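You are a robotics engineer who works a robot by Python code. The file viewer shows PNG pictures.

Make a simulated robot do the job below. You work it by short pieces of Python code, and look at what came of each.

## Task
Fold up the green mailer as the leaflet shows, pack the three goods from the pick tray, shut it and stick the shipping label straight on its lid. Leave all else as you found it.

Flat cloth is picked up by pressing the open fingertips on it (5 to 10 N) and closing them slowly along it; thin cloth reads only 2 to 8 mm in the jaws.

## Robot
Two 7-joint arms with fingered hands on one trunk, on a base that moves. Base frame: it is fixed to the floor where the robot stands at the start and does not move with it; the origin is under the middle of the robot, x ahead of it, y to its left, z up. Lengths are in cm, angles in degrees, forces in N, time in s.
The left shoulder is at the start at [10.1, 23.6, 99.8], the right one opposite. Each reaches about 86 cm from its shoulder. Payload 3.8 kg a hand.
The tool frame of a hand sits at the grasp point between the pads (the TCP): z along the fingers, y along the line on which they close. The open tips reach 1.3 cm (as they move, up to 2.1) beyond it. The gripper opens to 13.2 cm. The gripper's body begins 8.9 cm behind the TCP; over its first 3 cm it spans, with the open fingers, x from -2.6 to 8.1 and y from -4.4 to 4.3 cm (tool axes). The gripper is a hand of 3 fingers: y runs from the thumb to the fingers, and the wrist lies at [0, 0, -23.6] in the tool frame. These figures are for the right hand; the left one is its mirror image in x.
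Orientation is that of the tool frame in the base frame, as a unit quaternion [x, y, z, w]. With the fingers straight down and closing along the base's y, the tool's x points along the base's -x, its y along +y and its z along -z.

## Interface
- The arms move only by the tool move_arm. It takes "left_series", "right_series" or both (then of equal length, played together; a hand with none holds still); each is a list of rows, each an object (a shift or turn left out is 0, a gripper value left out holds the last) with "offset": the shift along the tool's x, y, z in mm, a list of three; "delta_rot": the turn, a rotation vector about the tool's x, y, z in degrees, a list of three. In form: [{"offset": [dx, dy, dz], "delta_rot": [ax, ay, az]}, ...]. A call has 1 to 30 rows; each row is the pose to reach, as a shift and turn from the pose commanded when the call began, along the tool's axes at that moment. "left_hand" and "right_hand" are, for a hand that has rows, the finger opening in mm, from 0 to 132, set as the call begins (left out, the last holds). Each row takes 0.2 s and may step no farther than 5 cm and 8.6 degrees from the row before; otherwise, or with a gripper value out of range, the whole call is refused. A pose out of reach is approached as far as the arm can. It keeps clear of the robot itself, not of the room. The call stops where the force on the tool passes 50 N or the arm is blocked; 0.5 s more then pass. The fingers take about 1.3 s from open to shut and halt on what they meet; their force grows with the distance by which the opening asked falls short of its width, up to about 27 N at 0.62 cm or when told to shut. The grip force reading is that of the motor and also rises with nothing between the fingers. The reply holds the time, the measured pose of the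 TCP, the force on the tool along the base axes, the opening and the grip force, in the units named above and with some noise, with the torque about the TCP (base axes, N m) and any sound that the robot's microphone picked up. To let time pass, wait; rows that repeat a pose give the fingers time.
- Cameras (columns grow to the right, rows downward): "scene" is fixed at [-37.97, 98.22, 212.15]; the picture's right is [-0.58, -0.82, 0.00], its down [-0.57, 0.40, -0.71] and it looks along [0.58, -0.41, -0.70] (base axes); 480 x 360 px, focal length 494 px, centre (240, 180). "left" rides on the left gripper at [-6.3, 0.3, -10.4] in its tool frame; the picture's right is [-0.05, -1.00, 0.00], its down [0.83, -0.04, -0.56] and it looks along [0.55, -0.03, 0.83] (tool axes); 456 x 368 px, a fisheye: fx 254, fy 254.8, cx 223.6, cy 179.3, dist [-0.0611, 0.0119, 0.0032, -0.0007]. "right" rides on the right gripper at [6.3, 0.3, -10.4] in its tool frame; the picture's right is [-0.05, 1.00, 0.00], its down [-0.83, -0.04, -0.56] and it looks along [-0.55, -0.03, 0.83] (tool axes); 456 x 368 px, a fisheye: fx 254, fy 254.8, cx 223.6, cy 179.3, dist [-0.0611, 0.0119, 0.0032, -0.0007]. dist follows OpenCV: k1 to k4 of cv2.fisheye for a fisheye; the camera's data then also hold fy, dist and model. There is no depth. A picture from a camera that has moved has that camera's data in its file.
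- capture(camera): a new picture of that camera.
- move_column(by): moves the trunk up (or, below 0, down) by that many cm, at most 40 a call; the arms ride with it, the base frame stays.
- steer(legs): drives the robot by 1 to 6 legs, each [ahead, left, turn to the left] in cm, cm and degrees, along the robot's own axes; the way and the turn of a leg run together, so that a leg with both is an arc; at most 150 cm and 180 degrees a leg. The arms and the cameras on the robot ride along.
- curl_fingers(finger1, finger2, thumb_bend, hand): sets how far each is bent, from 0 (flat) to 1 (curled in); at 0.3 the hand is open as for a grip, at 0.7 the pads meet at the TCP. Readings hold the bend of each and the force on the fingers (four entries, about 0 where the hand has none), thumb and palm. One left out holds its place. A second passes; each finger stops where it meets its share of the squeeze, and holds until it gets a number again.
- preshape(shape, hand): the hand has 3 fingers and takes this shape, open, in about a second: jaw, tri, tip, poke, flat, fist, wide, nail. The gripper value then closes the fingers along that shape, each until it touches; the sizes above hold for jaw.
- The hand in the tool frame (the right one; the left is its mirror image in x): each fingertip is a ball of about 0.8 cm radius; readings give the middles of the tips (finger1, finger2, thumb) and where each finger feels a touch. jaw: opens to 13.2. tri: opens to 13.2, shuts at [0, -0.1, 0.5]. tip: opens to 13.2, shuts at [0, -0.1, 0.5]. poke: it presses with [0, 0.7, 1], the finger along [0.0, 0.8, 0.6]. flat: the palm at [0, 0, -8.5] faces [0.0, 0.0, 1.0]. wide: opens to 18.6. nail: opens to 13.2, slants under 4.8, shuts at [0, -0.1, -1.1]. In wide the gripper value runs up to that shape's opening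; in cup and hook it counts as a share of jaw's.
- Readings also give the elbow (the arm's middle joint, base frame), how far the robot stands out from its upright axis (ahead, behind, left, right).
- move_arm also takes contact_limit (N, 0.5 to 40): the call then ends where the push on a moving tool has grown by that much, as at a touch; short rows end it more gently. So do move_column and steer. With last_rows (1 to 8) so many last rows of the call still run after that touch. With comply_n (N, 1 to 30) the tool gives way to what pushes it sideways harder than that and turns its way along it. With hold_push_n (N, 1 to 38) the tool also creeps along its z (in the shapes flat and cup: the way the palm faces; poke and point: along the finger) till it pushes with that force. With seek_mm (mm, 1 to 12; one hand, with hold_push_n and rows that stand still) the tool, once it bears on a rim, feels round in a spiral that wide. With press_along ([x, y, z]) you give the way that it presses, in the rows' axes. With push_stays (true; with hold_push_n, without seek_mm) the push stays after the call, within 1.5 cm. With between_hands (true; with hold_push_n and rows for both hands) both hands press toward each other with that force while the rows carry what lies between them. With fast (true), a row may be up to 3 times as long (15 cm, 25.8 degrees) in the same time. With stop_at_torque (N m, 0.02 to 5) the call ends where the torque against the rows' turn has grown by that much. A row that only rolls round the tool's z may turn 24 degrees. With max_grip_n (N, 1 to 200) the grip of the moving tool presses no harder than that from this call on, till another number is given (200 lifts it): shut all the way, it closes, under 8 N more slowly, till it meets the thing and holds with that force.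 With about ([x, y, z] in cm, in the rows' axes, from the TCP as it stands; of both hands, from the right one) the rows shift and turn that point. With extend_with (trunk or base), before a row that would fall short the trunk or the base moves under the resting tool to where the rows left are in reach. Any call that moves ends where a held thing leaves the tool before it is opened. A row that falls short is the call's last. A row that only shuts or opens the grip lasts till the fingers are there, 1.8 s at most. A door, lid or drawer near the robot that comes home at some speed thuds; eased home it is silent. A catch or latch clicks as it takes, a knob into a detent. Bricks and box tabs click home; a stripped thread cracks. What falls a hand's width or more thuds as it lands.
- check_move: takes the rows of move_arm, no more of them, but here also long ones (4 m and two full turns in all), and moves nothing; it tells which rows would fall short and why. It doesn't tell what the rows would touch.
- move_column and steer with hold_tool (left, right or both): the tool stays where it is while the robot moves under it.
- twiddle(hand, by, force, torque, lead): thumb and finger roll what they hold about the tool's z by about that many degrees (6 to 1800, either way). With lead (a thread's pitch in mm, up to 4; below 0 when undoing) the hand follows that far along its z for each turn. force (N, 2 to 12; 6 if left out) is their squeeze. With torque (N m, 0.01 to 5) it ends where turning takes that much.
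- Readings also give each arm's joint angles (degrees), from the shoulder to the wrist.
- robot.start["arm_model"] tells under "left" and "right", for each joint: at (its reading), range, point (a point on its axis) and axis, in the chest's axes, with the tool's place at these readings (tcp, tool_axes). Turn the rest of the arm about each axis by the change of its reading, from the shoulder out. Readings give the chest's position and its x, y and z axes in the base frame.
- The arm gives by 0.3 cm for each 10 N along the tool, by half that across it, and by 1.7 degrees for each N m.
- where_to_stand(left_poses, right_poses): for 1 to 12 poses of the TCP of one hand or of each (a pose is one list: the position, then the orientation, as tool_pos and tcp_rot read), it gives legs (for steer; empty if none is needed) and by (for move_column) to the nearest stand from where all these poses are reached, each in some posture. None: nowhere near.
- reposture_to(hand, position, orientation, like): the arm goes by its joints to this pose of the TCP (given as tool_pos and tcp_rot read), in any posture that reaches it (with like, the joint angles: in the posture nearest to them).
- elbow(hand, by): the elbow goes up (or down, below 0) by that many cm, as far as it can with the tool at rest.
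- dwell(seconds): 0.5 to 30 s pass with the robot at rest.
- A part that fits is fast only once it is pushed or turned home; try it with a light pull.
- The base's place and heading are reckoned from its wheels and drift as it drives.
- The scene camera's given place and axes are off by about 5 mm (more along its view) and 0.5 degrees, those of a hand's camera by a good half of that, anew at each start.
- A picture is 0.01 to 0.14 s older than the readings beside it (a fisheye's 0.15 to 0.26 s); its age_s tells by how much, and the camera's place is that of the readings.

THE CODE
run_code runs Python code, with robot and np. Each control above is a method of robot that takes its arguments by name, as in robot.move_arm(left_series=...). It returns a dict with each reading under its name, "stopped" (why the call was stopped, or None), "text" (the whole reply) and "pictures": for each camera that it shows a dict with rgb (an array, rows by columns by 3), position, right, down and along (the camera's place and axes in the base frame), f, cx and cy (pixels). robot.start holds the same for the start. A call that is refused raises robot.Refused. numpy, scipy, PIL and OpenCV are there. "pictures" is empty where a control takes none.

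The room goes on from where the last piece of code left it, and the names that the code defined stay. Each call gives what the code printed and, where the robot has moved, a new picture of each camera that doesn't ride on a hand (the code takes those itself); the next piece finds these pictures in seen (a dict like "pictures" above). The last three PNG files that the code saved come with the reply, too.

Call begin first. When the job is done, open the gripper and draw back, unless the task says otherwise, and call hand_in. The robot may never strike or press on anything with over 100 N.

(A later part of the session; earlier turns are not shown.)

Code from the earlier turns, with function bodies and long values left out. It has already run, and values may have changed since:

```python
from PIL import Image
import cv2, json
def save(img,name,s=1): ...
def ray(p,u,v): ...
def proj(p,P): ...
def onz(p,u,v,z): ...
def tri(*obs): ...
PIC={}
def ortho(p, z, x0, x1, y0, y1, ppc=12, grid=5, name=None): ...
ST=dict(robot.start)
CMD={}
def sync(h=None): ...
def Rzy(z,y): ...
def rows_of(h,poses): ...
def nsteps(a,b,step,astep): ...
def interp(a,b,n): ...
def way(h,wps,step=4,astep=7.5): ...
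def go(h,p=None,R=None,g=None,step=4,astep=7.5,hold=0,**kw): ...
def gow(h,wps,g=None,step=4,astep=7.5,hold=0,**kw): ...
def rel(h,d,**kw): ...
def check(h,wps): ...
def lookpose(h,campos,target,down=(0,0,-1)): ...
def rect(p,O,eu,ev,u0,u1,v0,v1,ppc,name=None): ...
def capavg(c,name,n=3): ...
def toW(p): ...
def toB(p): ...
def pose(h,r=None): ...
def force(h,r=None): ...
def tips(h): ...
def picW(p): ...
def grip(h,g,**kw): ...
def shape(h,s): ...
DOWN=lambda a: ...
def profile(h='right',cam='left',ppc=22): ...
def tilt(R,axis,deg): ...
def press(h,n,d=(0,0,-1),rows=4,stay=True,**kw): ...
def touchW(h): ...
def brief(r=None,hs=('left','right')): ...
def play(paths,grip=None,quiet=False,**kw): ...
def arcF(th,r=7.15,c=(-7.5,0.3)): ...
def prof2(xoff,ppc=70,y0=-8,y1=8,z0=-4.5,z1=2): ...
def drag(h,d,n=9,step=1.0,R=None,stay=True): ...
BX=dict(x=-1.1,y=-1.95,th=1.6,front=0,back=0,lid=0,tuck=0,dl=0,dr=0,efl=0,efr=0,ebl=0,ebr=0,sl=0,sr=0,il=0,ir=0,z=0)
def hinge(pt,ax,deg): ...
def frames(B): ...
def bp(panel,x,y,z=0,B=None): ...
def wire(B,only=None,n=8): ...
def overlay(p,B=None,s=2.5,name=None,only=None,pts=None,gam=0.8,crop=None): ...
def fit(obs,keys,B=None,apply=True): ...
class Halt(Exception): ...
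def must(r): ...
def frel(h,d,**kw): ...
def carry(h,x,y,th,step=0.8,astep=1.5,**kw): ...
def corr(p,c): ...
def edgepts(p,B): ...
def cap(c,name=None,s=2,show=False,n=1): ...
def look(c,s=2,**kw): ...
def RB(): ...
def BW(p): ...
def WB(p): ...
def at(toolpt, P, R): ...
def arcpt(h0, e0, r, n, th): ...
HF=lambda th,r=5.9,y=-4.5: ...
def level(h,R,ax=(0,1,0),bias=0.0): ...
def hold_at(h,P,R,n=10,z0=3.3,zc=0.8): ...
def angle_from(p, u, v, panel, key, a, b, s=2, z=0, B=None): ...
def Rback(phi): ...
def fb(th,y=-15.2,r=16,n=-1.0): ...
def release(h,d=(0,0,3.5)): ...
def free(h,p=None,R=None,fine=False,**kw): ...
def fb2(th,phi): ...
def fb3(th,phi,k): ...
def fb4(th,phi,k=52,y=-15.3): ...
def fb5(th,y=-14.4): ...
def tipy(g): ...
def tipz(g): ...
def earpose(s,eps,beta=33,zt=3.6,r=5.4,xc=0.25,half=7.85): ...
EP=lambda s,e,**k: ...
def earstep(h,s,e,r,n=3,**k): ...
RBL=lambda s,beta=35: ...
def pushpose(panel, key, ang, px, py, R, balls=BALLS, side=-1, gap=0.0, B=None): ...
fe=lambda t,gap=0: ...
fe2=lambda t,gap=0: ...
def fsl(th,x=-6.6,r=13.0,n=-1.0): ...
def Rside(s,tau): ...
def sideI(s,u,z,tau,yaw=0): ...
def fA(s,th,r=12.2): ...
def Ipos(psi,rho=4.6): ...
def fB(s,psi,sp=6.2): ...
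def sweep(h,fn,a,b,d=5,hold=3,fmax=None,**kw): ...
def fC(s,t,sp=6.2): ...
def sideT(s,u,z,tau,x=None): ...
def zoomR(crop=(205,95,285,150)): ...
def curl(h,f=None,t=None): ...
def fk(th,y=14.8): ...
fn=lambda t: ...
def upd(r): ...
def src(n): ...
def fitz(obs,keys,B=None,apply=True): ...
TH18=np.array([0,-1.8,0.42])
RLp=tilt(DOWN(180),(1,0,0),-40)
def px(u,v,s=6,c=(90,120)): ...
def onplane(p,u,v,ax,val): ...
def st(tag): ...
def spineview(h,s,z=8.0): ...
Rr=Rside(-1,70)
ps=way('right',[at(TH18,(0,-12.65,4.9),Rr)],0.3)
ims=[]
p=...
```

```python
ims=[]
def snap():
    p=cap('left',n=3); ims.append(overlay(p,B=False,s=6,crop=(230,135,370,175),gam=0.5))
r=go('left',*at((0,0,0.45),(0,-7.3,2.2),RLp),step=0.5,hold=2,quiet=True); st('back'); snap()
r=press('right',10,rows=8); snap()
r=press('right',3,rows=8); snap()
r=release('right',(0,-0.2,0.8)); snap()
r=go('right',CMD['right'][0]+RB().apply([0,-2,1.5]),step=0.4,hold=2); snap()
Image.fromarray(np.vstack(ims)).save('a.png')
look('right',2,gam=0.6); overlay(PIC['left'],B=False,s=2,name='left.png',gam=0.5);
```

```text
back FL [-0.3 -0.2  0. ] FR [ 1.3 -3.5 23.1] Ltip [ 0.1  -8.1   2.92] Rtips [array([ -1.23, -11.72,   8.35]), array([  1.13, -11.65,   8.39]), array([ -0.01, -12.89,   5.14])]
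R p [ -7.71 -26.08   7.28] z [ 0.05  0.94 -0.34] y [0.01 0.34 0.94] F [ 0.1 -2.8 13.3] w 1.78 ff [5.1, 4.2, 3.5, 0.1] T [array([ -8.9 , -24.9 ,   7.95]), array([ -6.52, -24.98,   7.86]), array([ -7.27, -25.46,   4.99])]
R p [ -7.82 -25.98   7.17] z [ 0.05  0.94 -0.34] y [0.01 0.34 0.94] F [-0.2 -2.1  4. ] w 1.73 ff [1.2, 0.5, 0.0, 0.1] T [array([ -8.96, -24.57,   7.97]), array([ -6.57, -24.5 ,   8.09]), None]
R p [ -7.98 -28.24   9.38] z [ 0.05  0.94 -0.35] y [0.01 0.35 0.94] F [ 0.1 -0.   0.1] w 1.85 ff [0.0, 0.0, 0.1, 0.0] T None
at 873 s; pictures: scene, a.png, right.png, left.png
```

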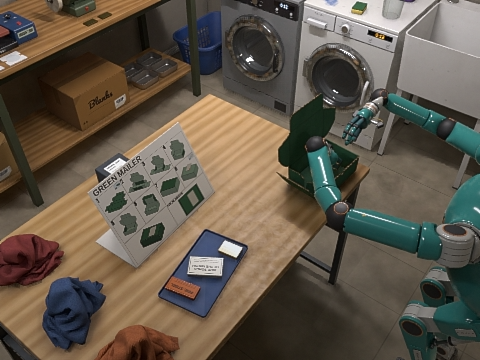

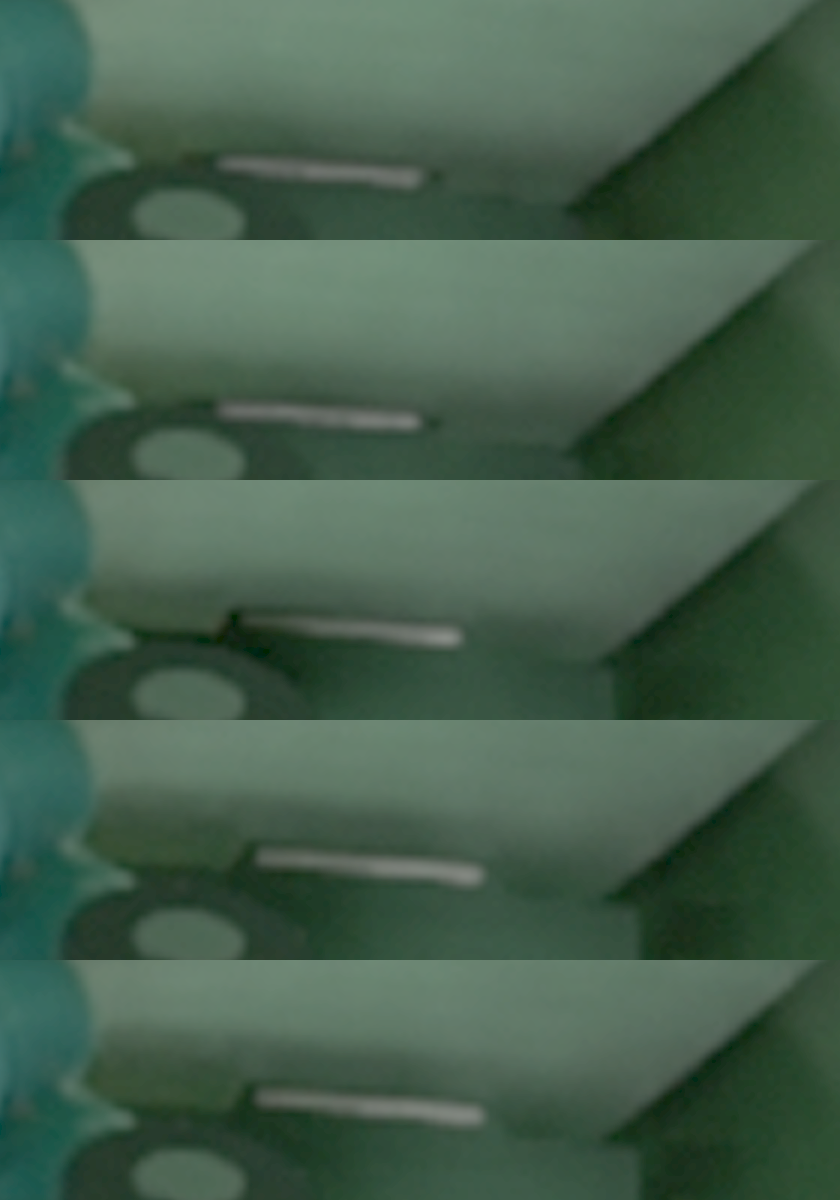

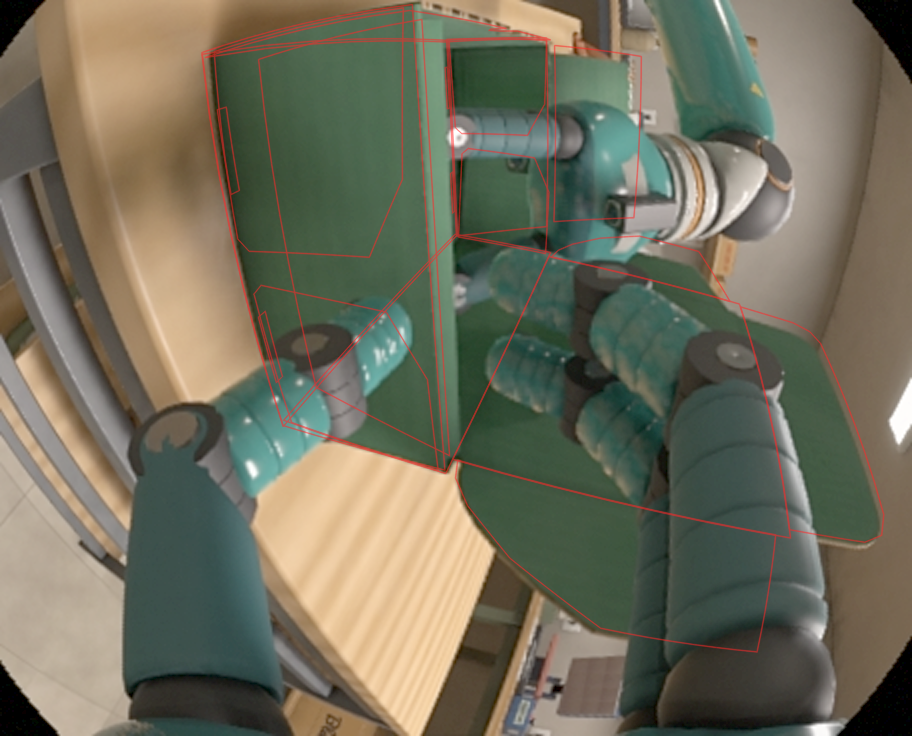

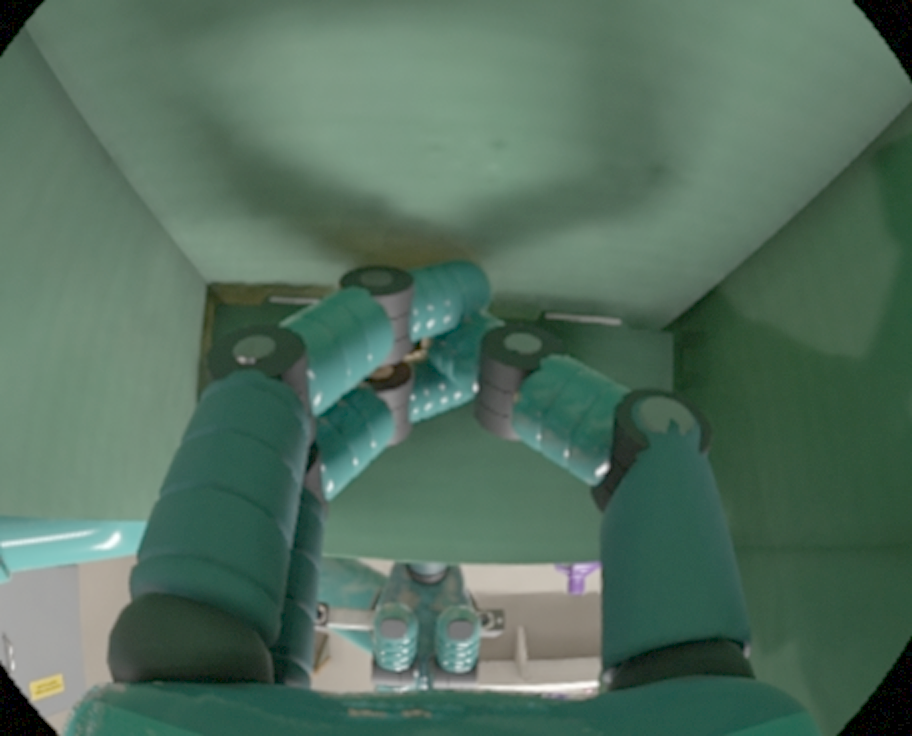

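```python
pr=PIC['right']
fitz([(pr,2,[(('sr',-7.7,-11.45,-0.28),(214,55)),(('sr',7.7,-11.45,-0.28),(287,424)),(('sr',7.7,-19,-0.28),(445,474)),(('sr',-7.7,-19,-0.28),(416,3))])],['x','y','th','sr'],apply=False)
Rr=Rside(-1,66)
free('right',*at(TH18,(0,-12.8,6.7),Rr),fine=True); st('above')
ps=way('right',[at(TH18,(0,-12.8,4.9),Rr)],0.3)
r=upd(robot.move_arm(right_series=rows_of('right',ps),contact_limit=1.5)); sync('right')
r=press('right',4,rows=8); st('cup')
ims=[]
for yy in [-8.4,-8.8,-9.1,-9.3,-9.5]:
    r=go('left',*at((0,0,0.45),(0,yy,2.1),RLp),step=0.5,hold=3,quiet=True); st(yy); print('   ',ST['right_finger forces'],[None if t is None else WB(t).round(2) for t in touchW('right') or []])
    snap()
    if r['stopped'] or force('left')[1]>3.5: break
Image.fromarray(np.vstack(ims)).save('a.png')
look('right',2,gam=0.6);
```

```text
{'x': -6.82, 'y': -12.9, 'th': -4.27, 'sr': 86.57} res px [-0.2 -1.5 -0.9 -0.4 -1.1 -0.7 -0.3  2. ]
above FL [ 0.9 -0.6  0.3] FR [-0.2  0.5  0.7] Ltip [ 0.29 -8.09  2.74] Rtips [array([ -1.14, -11.24,   9.7 ]), array([  1.27, -11.24,   9.74]), array([  0.08, -12.71,   6.52])]
R p [ -7.8  -26.16   7.15] z [ 0.05  0.91 -0.4 ] y [0.02 0.4  0.92] F [ 0.  -1.   2.9] w 1.85 ff [2.2, 1.6, 0.0, 0.1] T [array([ -8.79, -24.6 ,   7.89]), array([ -6.51, -24.73,   7.93]), None]
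cup FL [0.2 0.1 0.2] FR [ 0.  -1.   2.9] Ltip [ 0.26 -8.1   2.76] Rtips [array([ -1.18, -11.48,   8.45]), array([  1.25, -11.46,   8.48]), array([  0.06, -12.92,   5.25])]
-8.4 FL [-0.2  1.4 -0.2] FR [-0.4 -1.4  4. ] Ltip [ 0.26 -9.31  2.79] Rtips [array([ -1.18, -11.48,   8.46]), array([  1.25, -11.46,   8.49]), array([  0.06, -12.92,   5.26])]
    [1.8, 2.6, 0.1, 0.0, 0.1, 0.1] [array([ -1.1 , -11.18,   7.97]), array([  1.29, -11.15,   8.01]), None]
-8.8 FL [-0.   0.7 -0.5] FR [-0.6 -0.4  4.1] Ltip [ 0.16 -9.64  2.84] Rtips [array([ -1.18, -11.46,   8.45]), array([  1.25, -11.45,   8.48]), array([  0.07, -12.9 ,   5.25])]
    [1.3, 2.5, 0.1, 0.0, 0.0, 0.1] [array([ -1.  , -11.22,   7.74]), array([  1.15, -11.17,   7.92]), None]
-9.1 FL [-0.4  3.   0.4] FR [ 0.4 -1.3  4.1] Ltip [ 0.43 -9.7   2.81] Rtips [array([ -1.18, -11.47,   8.46]), array([  1.25, -11.46,   8.49]), array([  0.07, -12.91,   5.26])]
    [1.6, 2.4, 0.0, 0.0, 0.1, 0.0] [array([ -1.11, -11.2 ,   7.91]), array([  1.32, -11.25,   7.89]), None]
-9.3 FL [-0.3  4.8  1.2] FR [ 0.4 -2.3  4. ] Ltip [ 0.28 -9.89  2.9 ] Rtips [array([ -1.18, -11.52,   8.47]), array([  1.25, -11.51,   8.5 ]), array([  0.06, -12.97,   5.27])]
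    [2.1, 2.7, 0.0, 0.1, 0.0, 0.0] [array([ -1.01, -11.34,   7.82]), array([  1.22, -11.28,   7.89]), None]
at 883 s; pictures: scene, a.png, right.png
```

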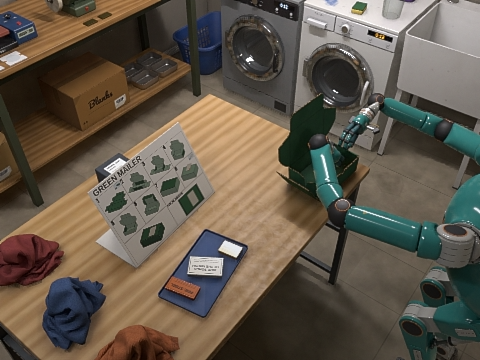

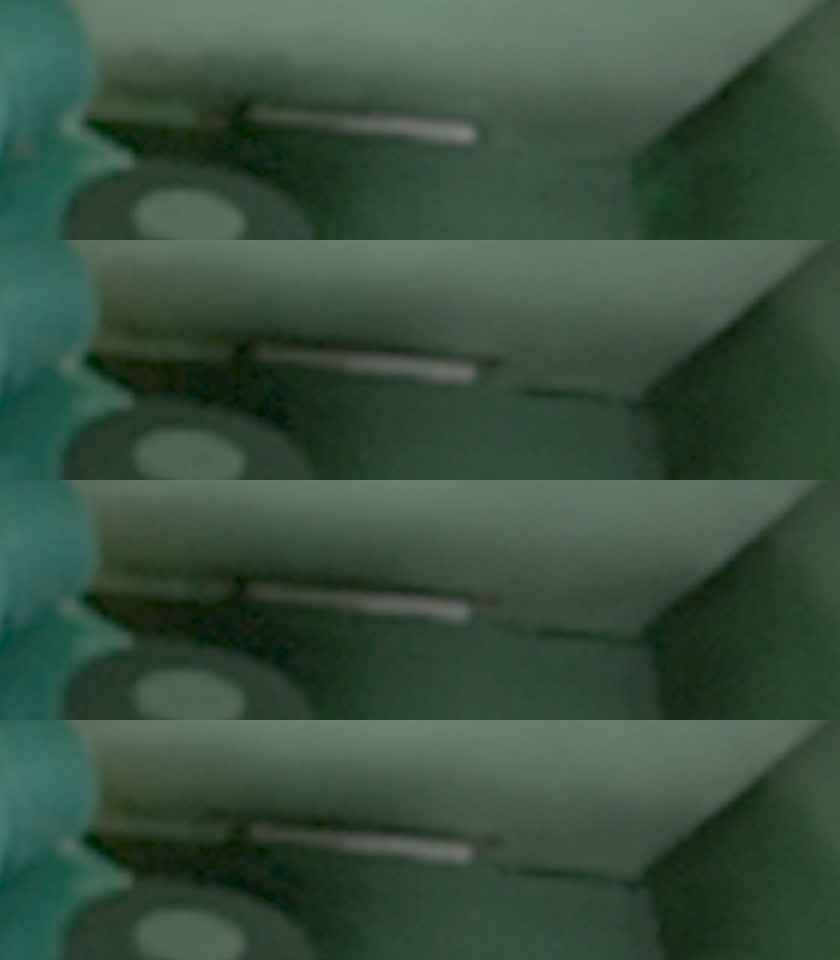

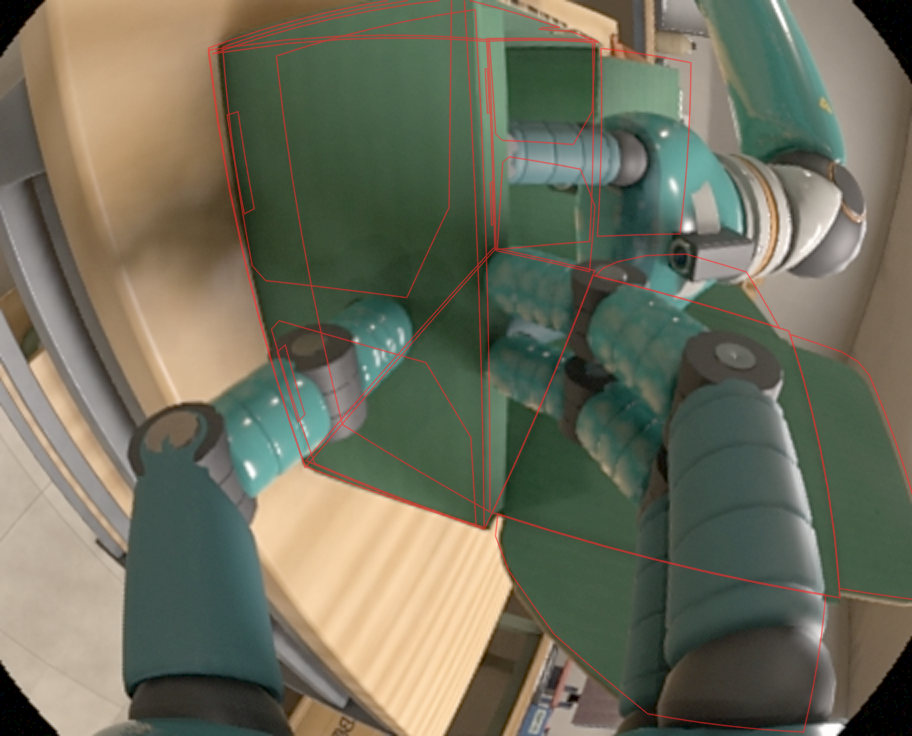

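```python
def st2(tag):
    st(tag); print('   ff',ST['right_finger forces'],'T',[None if t is None else WB(t).round(2) for t in touchW('right') or []])
r=go('left',*at((0,0,0.45),(0,-9.15,2.1),RLp),step=0.5,hold=2,quiet=True)
for i in range(3):
    r=drag('right',RB().apply([0,0.25,0]),n=3,step=0.15); st2(i)
    if ST['right_finger forces'][4]>1.5: break
ims=[]; snap(); Image.fromarray(np.vstack(ims)).save('a.png')
look('right',2,gam=0.6);
```

```text
R p [ -7.76 -25.92   7.23] z [ 0.05  0.91 -0.4 ] y [0.02 0.4  0.91] F [-0.4 -4.6  4.2] w 1.79 ff [1.5, 3.3, 0.0, 0.0] T [array([ -8.88, -24.43,   7.95]), array([ -6.48, -24.61,   7.87]), None]
0 FL [0.  4.  0.1] FR [-0.4 -4.6  4.2] Ltip [ 0.29 -9.87  2.91] Rtips [array([ -1.16, -11.23,   8.53]), array([  1.34, -11.23,   8.46]), array([  0.1 , -12.69,   5.33])]
   ff [1.5, 3.3, 0.0, 0.0, 0.0, 0.0] T [array([ -1.13, -10.95,   7.95]), array([  1.28, -11.01,   7.87]), None]
R p [ -7.78 -25.85   7.26] z [ 0.05  0.91 -0.4 ] y [0.02 0.4  0.91] F [-0.2 -5.2  3.9] w 1.77 ff [3.4, 0.9, 0.0, 0.1] T [array([ -8.75, -24.36,   7.96]), array([ -6.54, -24.64,   8.  ]), None]
1 FL [-0.5  4.3 -0.3] FR [-0.2 -5.2  3.9] Ltip [ 0.29 -9.87  2.9 ] Rtips [array([ -1.18, -11.16,   8.56]), array([  1.29, -11.06,   8.64]), array([  0.07, -12.61,   5.36])]
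   ff [3.4, 0.9, 0.0, 0.1, 0.0, 0.1] T [array([ -1.  , -10.87,   7.96]), array([  1.22, -11.04,   8.  ]), None]
R p [ -7.79 -25.61   7.33] z [ 0.05  0.91 -0.41] y [0.03 0.41 0.91] F [ 0.5 -6.1  3.6] w 1.94 ff [1.3, 1.6, 6.1, 0.1] T [array([ -8.79, -24.28,   8.11]), array([ -6.58, -24.49,   8.04]), array([ -7.39, -25.19,   4.9 ])]
2 FL [-0.2  4.6 -0.2] FR [ 0.5 -6.1  3.6] Ltip [ 0.29 -9.84  2.9 ] Rtips [array([ -1.2, -10.7,   8.7]), array([  1.3 , -10.87,   8.78]), array([  0.05, -12.39,   5.43])]
   ff [1.3, 1.6, 0.0, 0.0, 6.1, 0.1] T [array([ -1.05, -10.8 ,   8.11]), array([  1.17, -10.89,   8.04]), array([  0.4 , -11.63,   4.9 ])]
at 888 s; pictures: scene, a.png, right.png
```

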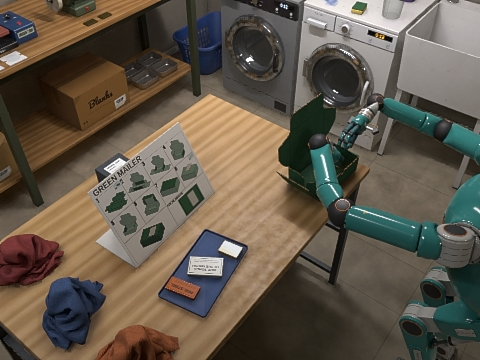

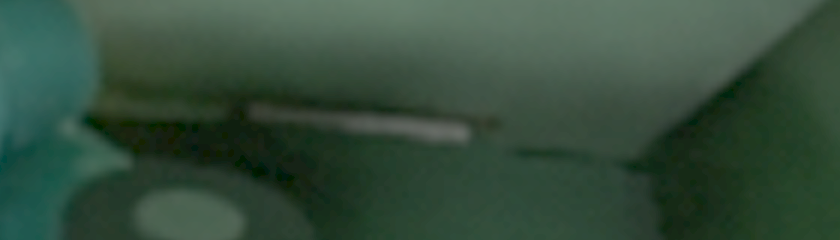

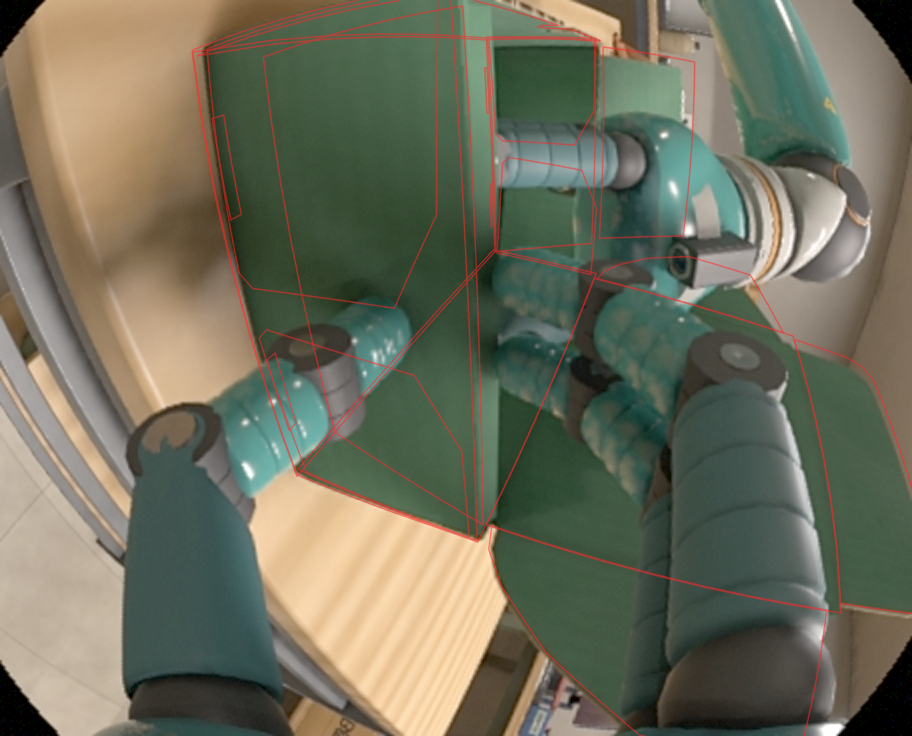

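```python
ims=[]
r=press('right',8,rows=6); 
r=go('left',*at((0,0,0.45),(0,-8.85,2.1),RLp),step=0.5,hold=2,quiet=True); st2('relax'); snap()
for n in [12,16,20,24]:
    r=press('right',n,rows=8); st2(n); snap()
    t=[WB(t) for t in tips('right')]
    if r['stopped'] or max(t[0][1],t[1][1])>-10.45 or abs(force('left')[2])>2.5: break
Image.fromarray(np.vstack(ims)).save('a.png')
look('right',2,gam=0.6);
```

```text
R p [ -7.79 -25.64   7.3 ] z [ 0.05  0.91 -0.41] y [0.02 0.41 0.91] F [-0.8 -6.4  6.9] w 1.74 ff [2.6, 3.1, 6.7, 0.0] T [array([ -8.9 , -24.39,   8.06]), array([ -6.46, -24.52,   8.01]), array([ -7.25, -25.21,   4.89])]
relax FL [ 0.3  0.7 -0. ] FR [ 0.1 -4.2  7.7] Ltip [ 0.25 -9.69  2.7 ] Rtips [array([ -1.18, -10.77,   8.59]), array([  1.24, -10.78,   8.58]), array([  0.09, -12.21,   5.31])]
   ff [2.7, 3.4, 0.0, 0.0, 5.0, 0.1] T [array([ -0.98, -10.61,   8.  ]), array([  1.26, -10.69,   8.  ]), array([  0.44, -11.46,   4.84])]
R p [ -7.82 -25.4    7.08] z [ 0.05  0.92 -0.4 ] y [0.02 0.4  0.92] F [ 0.6 -4.2 10.6] w 1.83 ff [4.5, 5.3, 5.3, 0.1] T [array([ -8.95, -24.08,   7.99]), array([ -6.53, -24.23,   7.98]), array([ -7.43, -24.93,   4.71])]
12 FL [ 0.   0.9 -0.1] FR [ 0.6 -4.2 10.6] Ltip [ 0.08 -9.73  2.67] Rtips [array([ -1.3 , -10.65,   8.53]), array([  1.13, -10.57,   8.57]), array([  0.01, -12.16,   5.18])]
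   ff [4.5, 5.3, 0.1, 0.0, 5.3, 0.1] T [array([ -1.22, -10.61,   7.99]), array([  1.21, -10.63,   7.98]), array([  0.35, -11.38,   4.71])]
R p [ -7.87 -25.48   7.17] z [ 0.05  0.92 -0.4 ] y [0.02 0.4  0.92] F [ 0.8 -4.  15.2] w 1.85 ff [6.8, 6.6, 5.2, 0.0] T [array([ -8.92, -24.06,   7.99]), array([ -6.64, -24.31,   8.03]), array([ -7.46, -24.99,   4.76])]
16 FL [ 0.1  1.2 -0.4] FR [ 0.8 -4.  15.2] Ltip [ 0.06 -9.71  2.69] Rtips [array([ -1.19, -10.81,   8.54]), array([  1.12, -10.84,   8.52]), array([ -0.  , -12.3 ,   5.25])]
   ff [6.8, 6.6, 0.0, 0.0, 5.2, 0.0] T [array([ -1.19, -10.58,   7.99]), array([  1.1 , -10.72,   8.03]), array([  0.32, -11.44,   4.76])]
   >> ['heard: click, click']
R p [ -7.83 -25.44   6.89] z [ 0.05  0.92 -0.39] y [0.02 0.39 0.92] F [-0.  -4.1 18.9] w 1.76 ff [9.0, 9.1, 7.1, 0.1] T [array([ -8.97, -24.01,   7.75]), array([ -6.63, -24.31,   7.91]), array([ -7.3 , -24.93,   4.48])]
  ** heard click, click
  *** heard: click, click
20 FL [ 0.2  1.3 -0.5] FR [-0.  -4.1 18.9] Ltip [ 0.13 -9.66  2.82] Rtips [array([ -1.24, -10.68,   8.36]), array([  1.17, -10.71,   8.31]), array([ -0.09, -12.24,   5.16])]
   ff [9.0, 9.1, 0.0, 0.0, 7.1, 0.1] T [array([ -1.24, -10.54,   7.75]), array([  1.11, -10.72,   7.91]), array([  0.48, -11.37,   4.48])]
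R p [ -7.83 -25.41   6.91] z [ 0.05  0.92 -0.39] y [0.01 0.39 0.92] F [-0.6 -5.2 23.7] w 1.87 ff [10.4, 10.0, 9.1, 0.1] T [array([ -8.99, -24.1 ,   7.86]), array([ -6.68, -24.2 ,   7.84]), array([ -7.48, -24.91,   4.54])]
24 FL [ 0.4  1.6 -0.4] FR [-0.6 -5.2 23.7] Ltip [ 0.12 -9.65  2.84] Rtips [array([ -1.2 , -10.79,   8.42]), array([  1.2 , -10.82,   8.42]), array([ -0.09, -12.2 ,   5.18])]
   ff [10.4, 10.0, 0.0, 0.1, 9.1, 0.1] T [array([ -1.25, -10.63,   7.86]), array([  1.06, -10.61,   7.84]), array([  0.3 , -11.36,   4.54])]
at 898 s; pictures: scene, a.png, right.png
```

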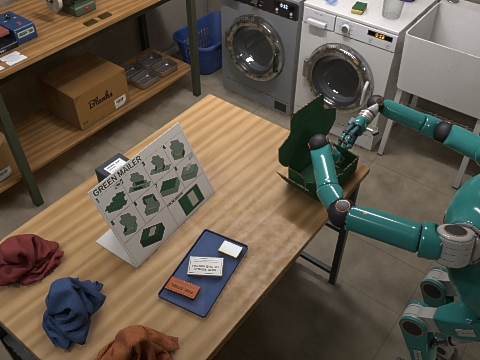

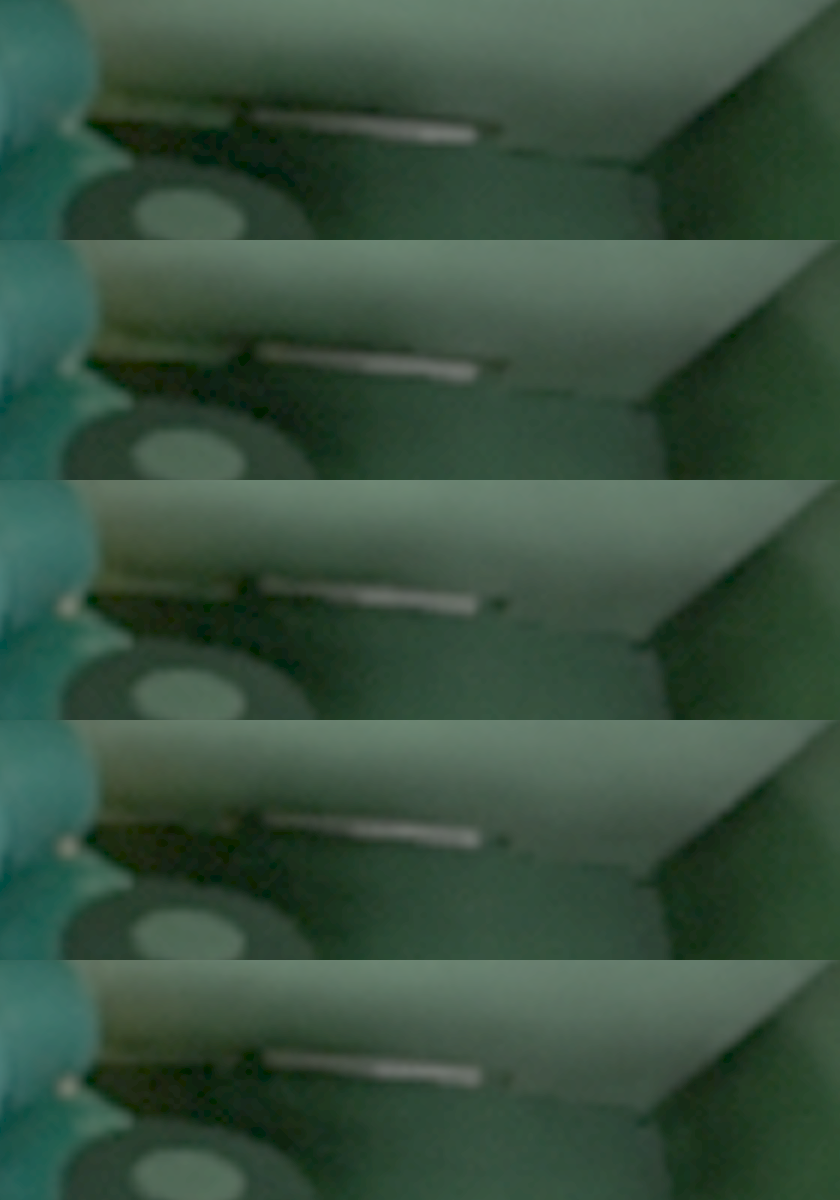

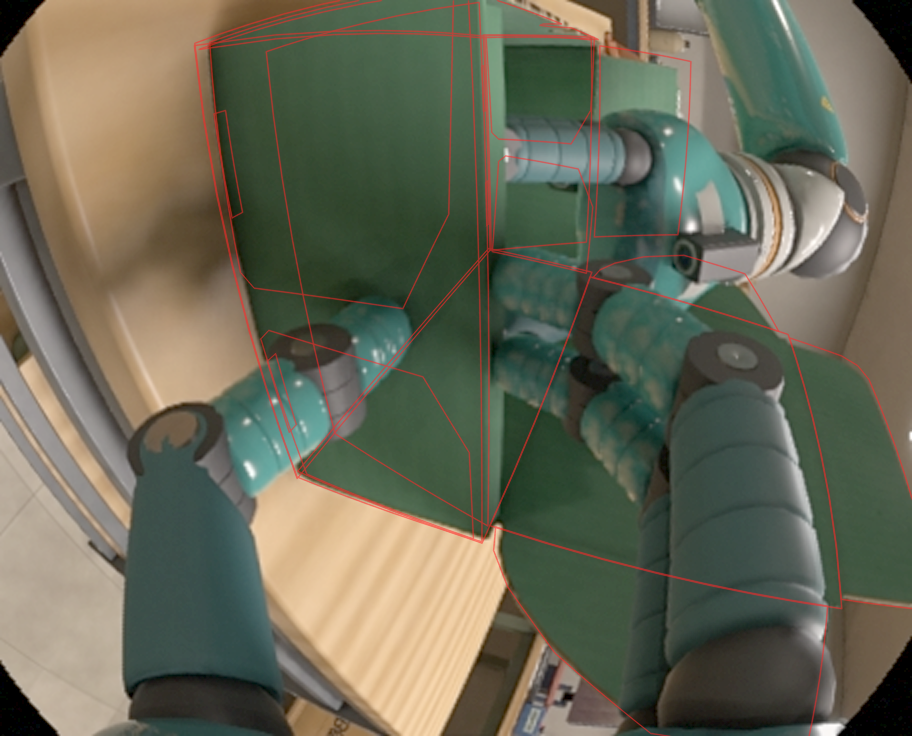

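```python
ims=[]
upd(robot.dwell(seconds=2))
r=go('left',*at((0,0,0.45),(0,-7.0,2.2),RLp),step=0.5,hold=2,quiet=True); st('back'); snap()
r=press('right',10,rows=8); snap()
r=press('right',3,rows=8); snap()
r=release('right',(0,-0.3,0.8)); snap()
r=go('right',CMD['right'][0]+RB().apply([0,-2,1.5]),step=0.4,hold=2); snap()
Image.fromarray(np.vstack(ims)).save('a.png')
look('right',2,gam=0.6); overlay(PIC['left'],B=False,s=2,name='left.png',gam=0.5);
```

```text
back FL [ 0.1 -0.2  0.1] FR [-0.3 -3.5 24.2] Ltip [ 0.18 -7.75  2.87] Rtips [array([ -1.22, -10.89,   8.46]), array([  1.16, -10.9 ,   8.47]), array([  0.01, -12.32,   5.2 ])]
   >> ['heard: click, click']
R p [ -7.82 -25.46   7.27] z [ 0.05  0.91 -0.41] y [0.02 0.4  0.91] F [ 0.1 -2.7 12.7] w 1.78 ff [6.0, 5.0, 7.2, 0.1] T [array([ -8.99, -24.25,   7.82]), array([ -6.56, -24.45,   7.89]), array([ -7.38, -24.94,   4.83])]
  ** heard click, click
  *** heard: click, click
R p [ -7.79 -25.24   7.3 ] z [ 0.04  0.91 -0.41] y [0.02 0.4  0.91] F [-0.1 -1.3  4.1] w 1.78 ff [0.5, 0.7, 0.1, 0.1] T [array([ -8.82, -23.93,   7.86]), array([ -6.52, -24.09,   7.86]), None]
R p [ -7.9  -27.57   9.58] z [ 0.04  0.91 -0.41] y [0.02 0.4  0.91] F [ 0.4 -0.1  0.3] w 1.83 ff [0.1, 0.1, 0.0, 0.0] T None
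at 908 s; pictures: scene, a.png, right.png, left.png
```

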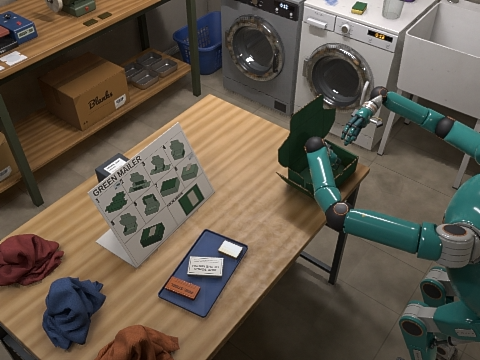

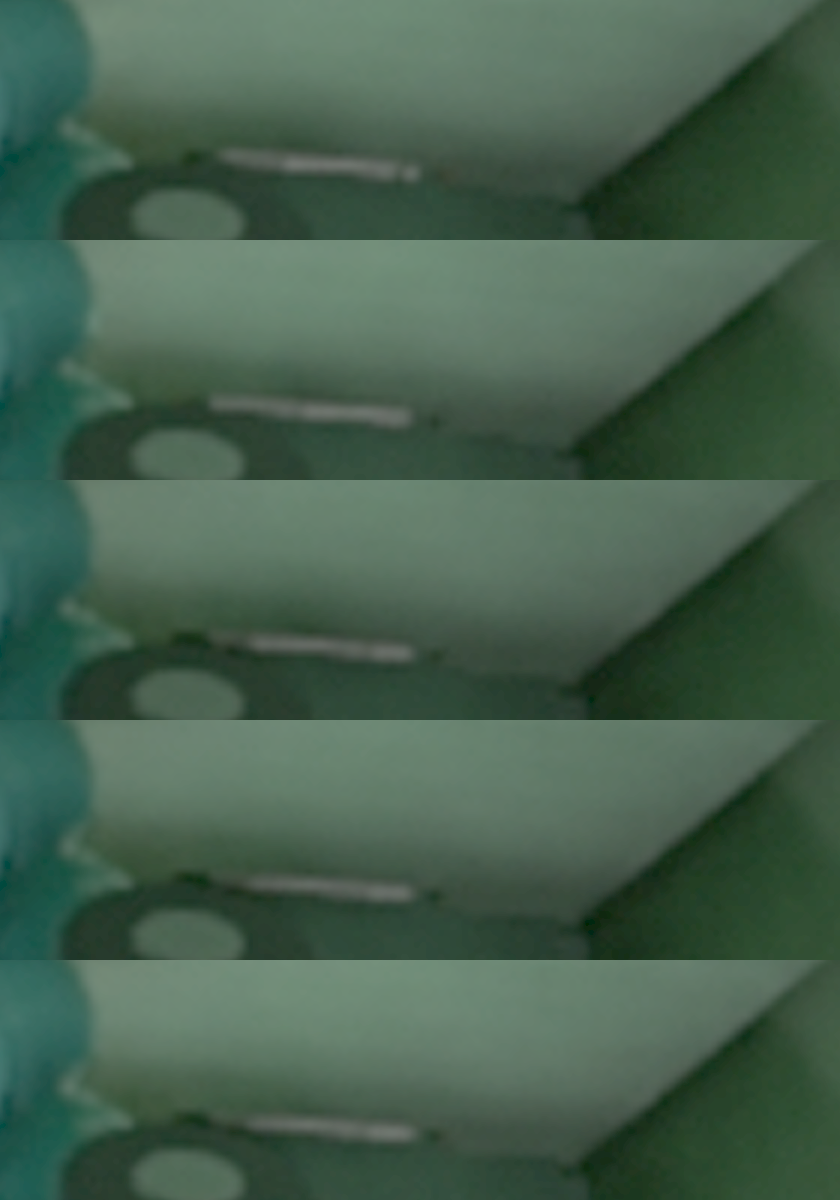

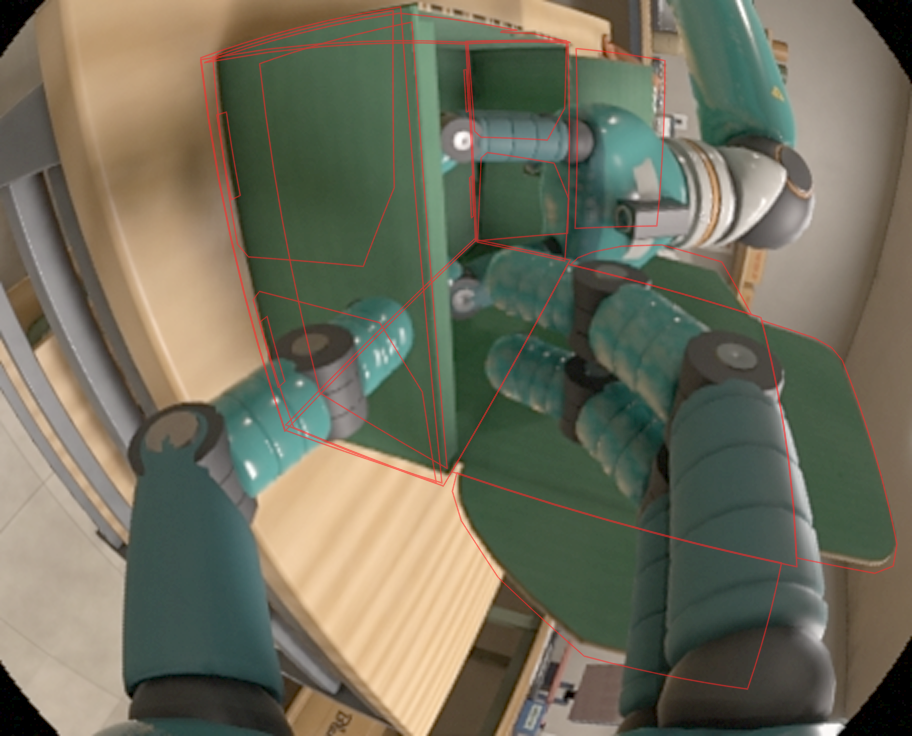

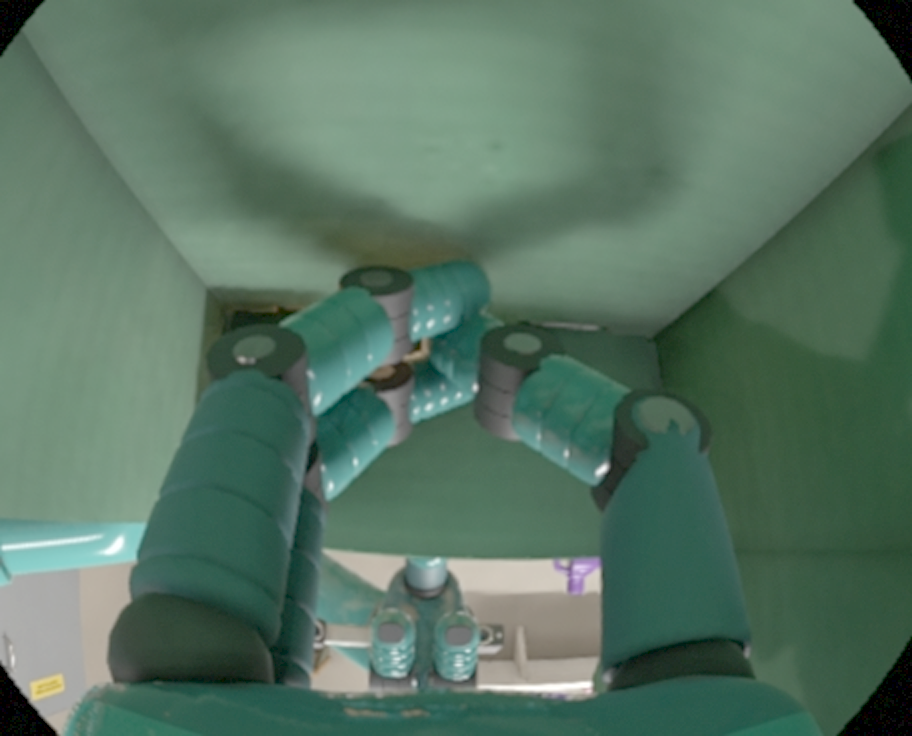

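```python
ims=[]; snap()
free('right',*at(TH18,(0,-12.3,6.5),Rr),fine=True); st('above')
ps=way('right',[at(TH18,(0,-12.3,4.9),Rr)],0.3)
r=upd(robot.move_arm(right_series=rows_of('right',ps),contact_limit=1.5)); sync('right')
for n in [4,8,12,16,20]:
    r=press('right',n,rows=8); st2(n); 
    if n in(4,12,20): snap()
    t=[WB(t) for t in tips('right')]
    if r['stopped'] or max(t[0][1],t[1][1])>-10.3: break
Image.fromarray(np.vstack(ims)).save('a.png')
look('right',2,gam=0.6);
```

```text
above FL [ 0.9 -0.5  0.1] FR [ 0.  -0.3 -0.1] Ltip [ 0.33 -7.7   2.84] Rtips [array([ -1.09, -10.65,   9.76]), array([  1.25, -10.72,   9.68]), array([ -0.05, -12.23,   6.52])]
R p [ -7.9  -25.7    7.13] z [ 0.05  0.91 -0.41] y [0.02 0.41 0.91] F [ 0.3 -0.6  3.4] w 1.75 ff [2.0, 2.2, 0.0, 0.1] T [array([ -8.92, -24.21,   7.82]), array([ -6.56, -24.38,   7.77]), None]
4 FL [-0.1  0.1  0.1] FR [ 0.3 -0.6  3.4] Ltip [ 0.31 -7.7   2.85] Rtips [array([ -1.23, -10.93,   8.45]), array([  1.12, -10.89,   8.53]), array([ -0.19, -12.53,   5.31])]
   ff [2.0, 2.2, 0.0, 0.0, 0.0, 0.1] T [array([ -1.18, -10.73,   7.82]), array([  1.19, -10.78,   7.77]), None]
R p [ -7.85 -25.43   7.05] z [ 0.05  0.91 -0.41] y [0.02 0.41 0.91] F [ 0.1 -0.2  6.8] w 1.82 ff [3.6, 4.4, 0.0, 0.0] T [array([ -8.93, -23.97,   7.85]), array([ -6.61, -24.16,   7.9 ]), None]
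8 FL [-0.1 -0.  -0.1] FR [ 0.1 -0.2  6.8] Ltip [ 0.29 -7.7   2.87] Rtips [array([ -1.21, -10.71,   8.46]), array([  1.13, -10.68,   8.47]), array([ -0.15, -12.25,   5.23])]
   ff [3.6, 4.4, 0.0, 0.0, 0.0, 0.0] T [array([ -1.2 , -10.49,   7.85]), array([  1.13, -10.57,   7.9 ]), None]
R p [ -7.86 -25.41   7.01] z [ 0.05  0.91 -0.4 ] y [0.02 0.4  0.92] F [ 0.4 -0.4 11.3] w 1.83 ff [5.8, 6.1, 0.0, 0.1] T [array([ -8.98, -23.96,   7.83]), array([ -6.59, -24.16,   7.8 ]), None]
12 FL [0.  0.2 0.3] FR [ 0.4 -0.4 11.3] Ltip [ 0.26 -7.69  2.89] Rtips [array([ -1.24, -10.7 ,   8.42]), array([  1.1 , -10.67,   8.44]), array([ -0.16, -12.22,   5.18])]
   ff [5.8, 6.1, 0.0, 0.1, 0.0, 0.1] T [array([ -1.25, -10.49,   7.83]), array([  1.15, -10.57,   7.8 ]), None]
R p [ -7.84 -25.61   6.82] z [ 0.05  0.92 -0.4 ] y [0.02 0.4  0.92] F [ 0.3 -0.5 15.2] w 1.83 ff [7.8, 7.9, 0.1, 0.0] T [array([ -9.01, -24.28,   7.69]), array([ -6.72, -24.32,   7.62]), None]
16 FL [-0.2  0.1  0.1] FR [ 0.3 -0.5 15.2] Ltip [ 0.24 -7.7   2.91] Rtips [array([ -1.2 , -10.9 ,   8.24]), array([  1.14, -10.87,   8.26]), array([ -0.13, -12.41,   4.99])]
   ff [7.8, 7.9, 0.0, 0.0, 0.1, 0.0] T [array([ -1.26, -10.81,   7.69]), array([  1.02, -10.73,   7.62]), None]
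R p [ -7.75 -25.57   6.91] z [ 0.05  0.92 -0.39] y [0.01 0.39 0.92] F [ 0.2 -0.8 19.1] w 1.76 ff [10.6, 8.9, 0.0, 0.0] T [array([ -8.91, -24.09,   7.84]), array([ -6.64, -24.29,   7.87]), None]
20 FL [-0.   0.1  0.1] FR [ 0.2 -0.8 19.1] Ltip [ 0.37 -7.82  2.85] Rtips [array([ -1.17, -10.75,   8.33]), array([  1.22, -10.77,   8.32]), array([ -0.04, -12.36,   5.08])]
   ff [10.6, 8.9, 0.0, 0.0, 0.0, 0.0] T [array([ -1.17, -10.61,   7.84]), array([  1.1 , -10.7 ,   7.87]), None]
at 922 s; pictures: scene, a.png, right.png
```

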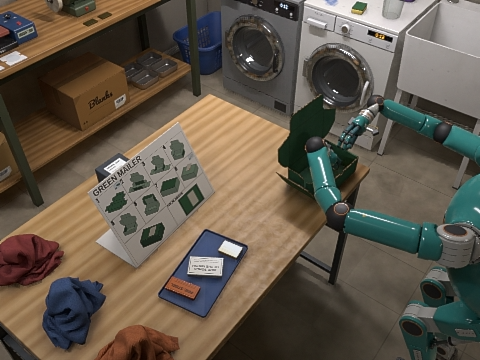

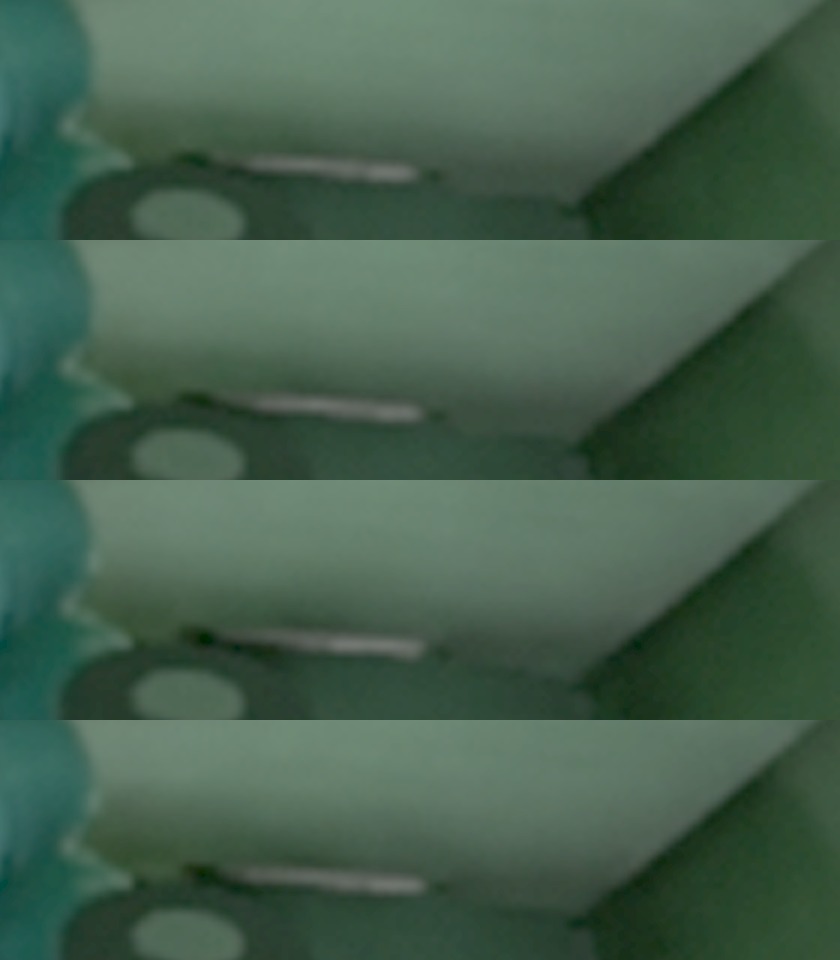

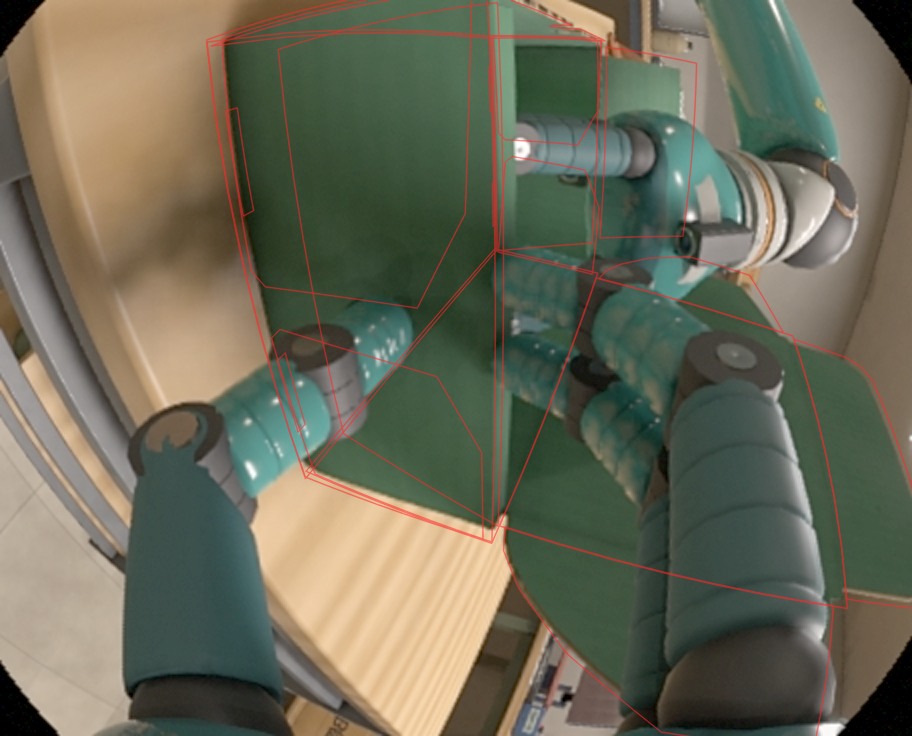

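```python
ims=[]
r=press('right',14,rows=6)
for yy in [-8.3,-8.6,-8.9]:
    r=go('left',*at((0,0,0.45),(0,yy,2.1),RLp),step=0.5,hold=3,quiet=True); st(yy)
    if r['stopped'] or force('left')[1]>2.5: break
snap()
r=go('left',*at((0,0,0.45),(0,-7.0,2.2),RLp),step=0.5,hold=2,quiet=True); snap()
r=press('right',4,rows=8)
r=release('right',(0,-0.3,0.8))
r=go('right',CMD['right'][0]+RB().apply([0,-2,2.5]),step=0.5,hold=2); snap()
Image.fromarray(np.vstack(ims)).save('a.png')
```

```text
R p [ -7.86 -25.51   7.11] z [ 0.05  0.92 -0.4 ] y [0.02 0.4  0.92] F [-0.   0.8 16.5] w 1.7 ff [7.0, 7.0, 0.0, 0.0] T [array([ -8.93, -24.26,   7.76]), array([ -6.65, -24.38,   7.78]), None]
-8.3 FL [ 0.2  0.2 -0.1] FR [-0.8 -0.  13.4] Ltip [ 0.14 -8.99  2.65] Rtips [array([ -1.25, -10.84,   8.38]), array([  1.19, -10.89,   8.51]), array([ -0.08, -12.35,   5.24])]
-8.6 FL [0.2 1.5 0.9] FR [ 0.2 -1.1 13.3] Ltip [ 0.24 -9.26  2.74] Rtips [array([ -1.2 , -10.9 ,   8.24]), array([  1.24, -10.94,   8.37]), array([ -0.03, -12.41,   5.1 ])]
-8.9 FL [-0.4  6.6  1.1] FR [ 0.3 -2.4 14.1] Ltip [ 0.33 -9.28  2.9 ] Rtips [array([ -1.19, -10.88,   8.32]), array([  1.23, -10.96,   8.41]), array([ -0.04, -12.43,   5.14])]
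R p [ -7.84 -25.54   7.29] z [ 0.04  0.91 -0.41] y [0.02 0.41 0.91] F [0.3 0.4 6.6] w 1.8 ff [1.1, 1.2, 0.1, 0.0] T [array([ -8.88, -24.23,   7.9 ]), array([ -6.54, -24.38,   7.83]), None]
R p [ -7.84 -27.88  10.41] z [ 0.05  0.91 -0.41] y [0.02 0.41 0.91] F [-0.1 -0.1 -0. ] w 1.89 ff [0.1, 0.1, 0.1, 0.0] T None
at 935 s; pictures: scene, a.png
```

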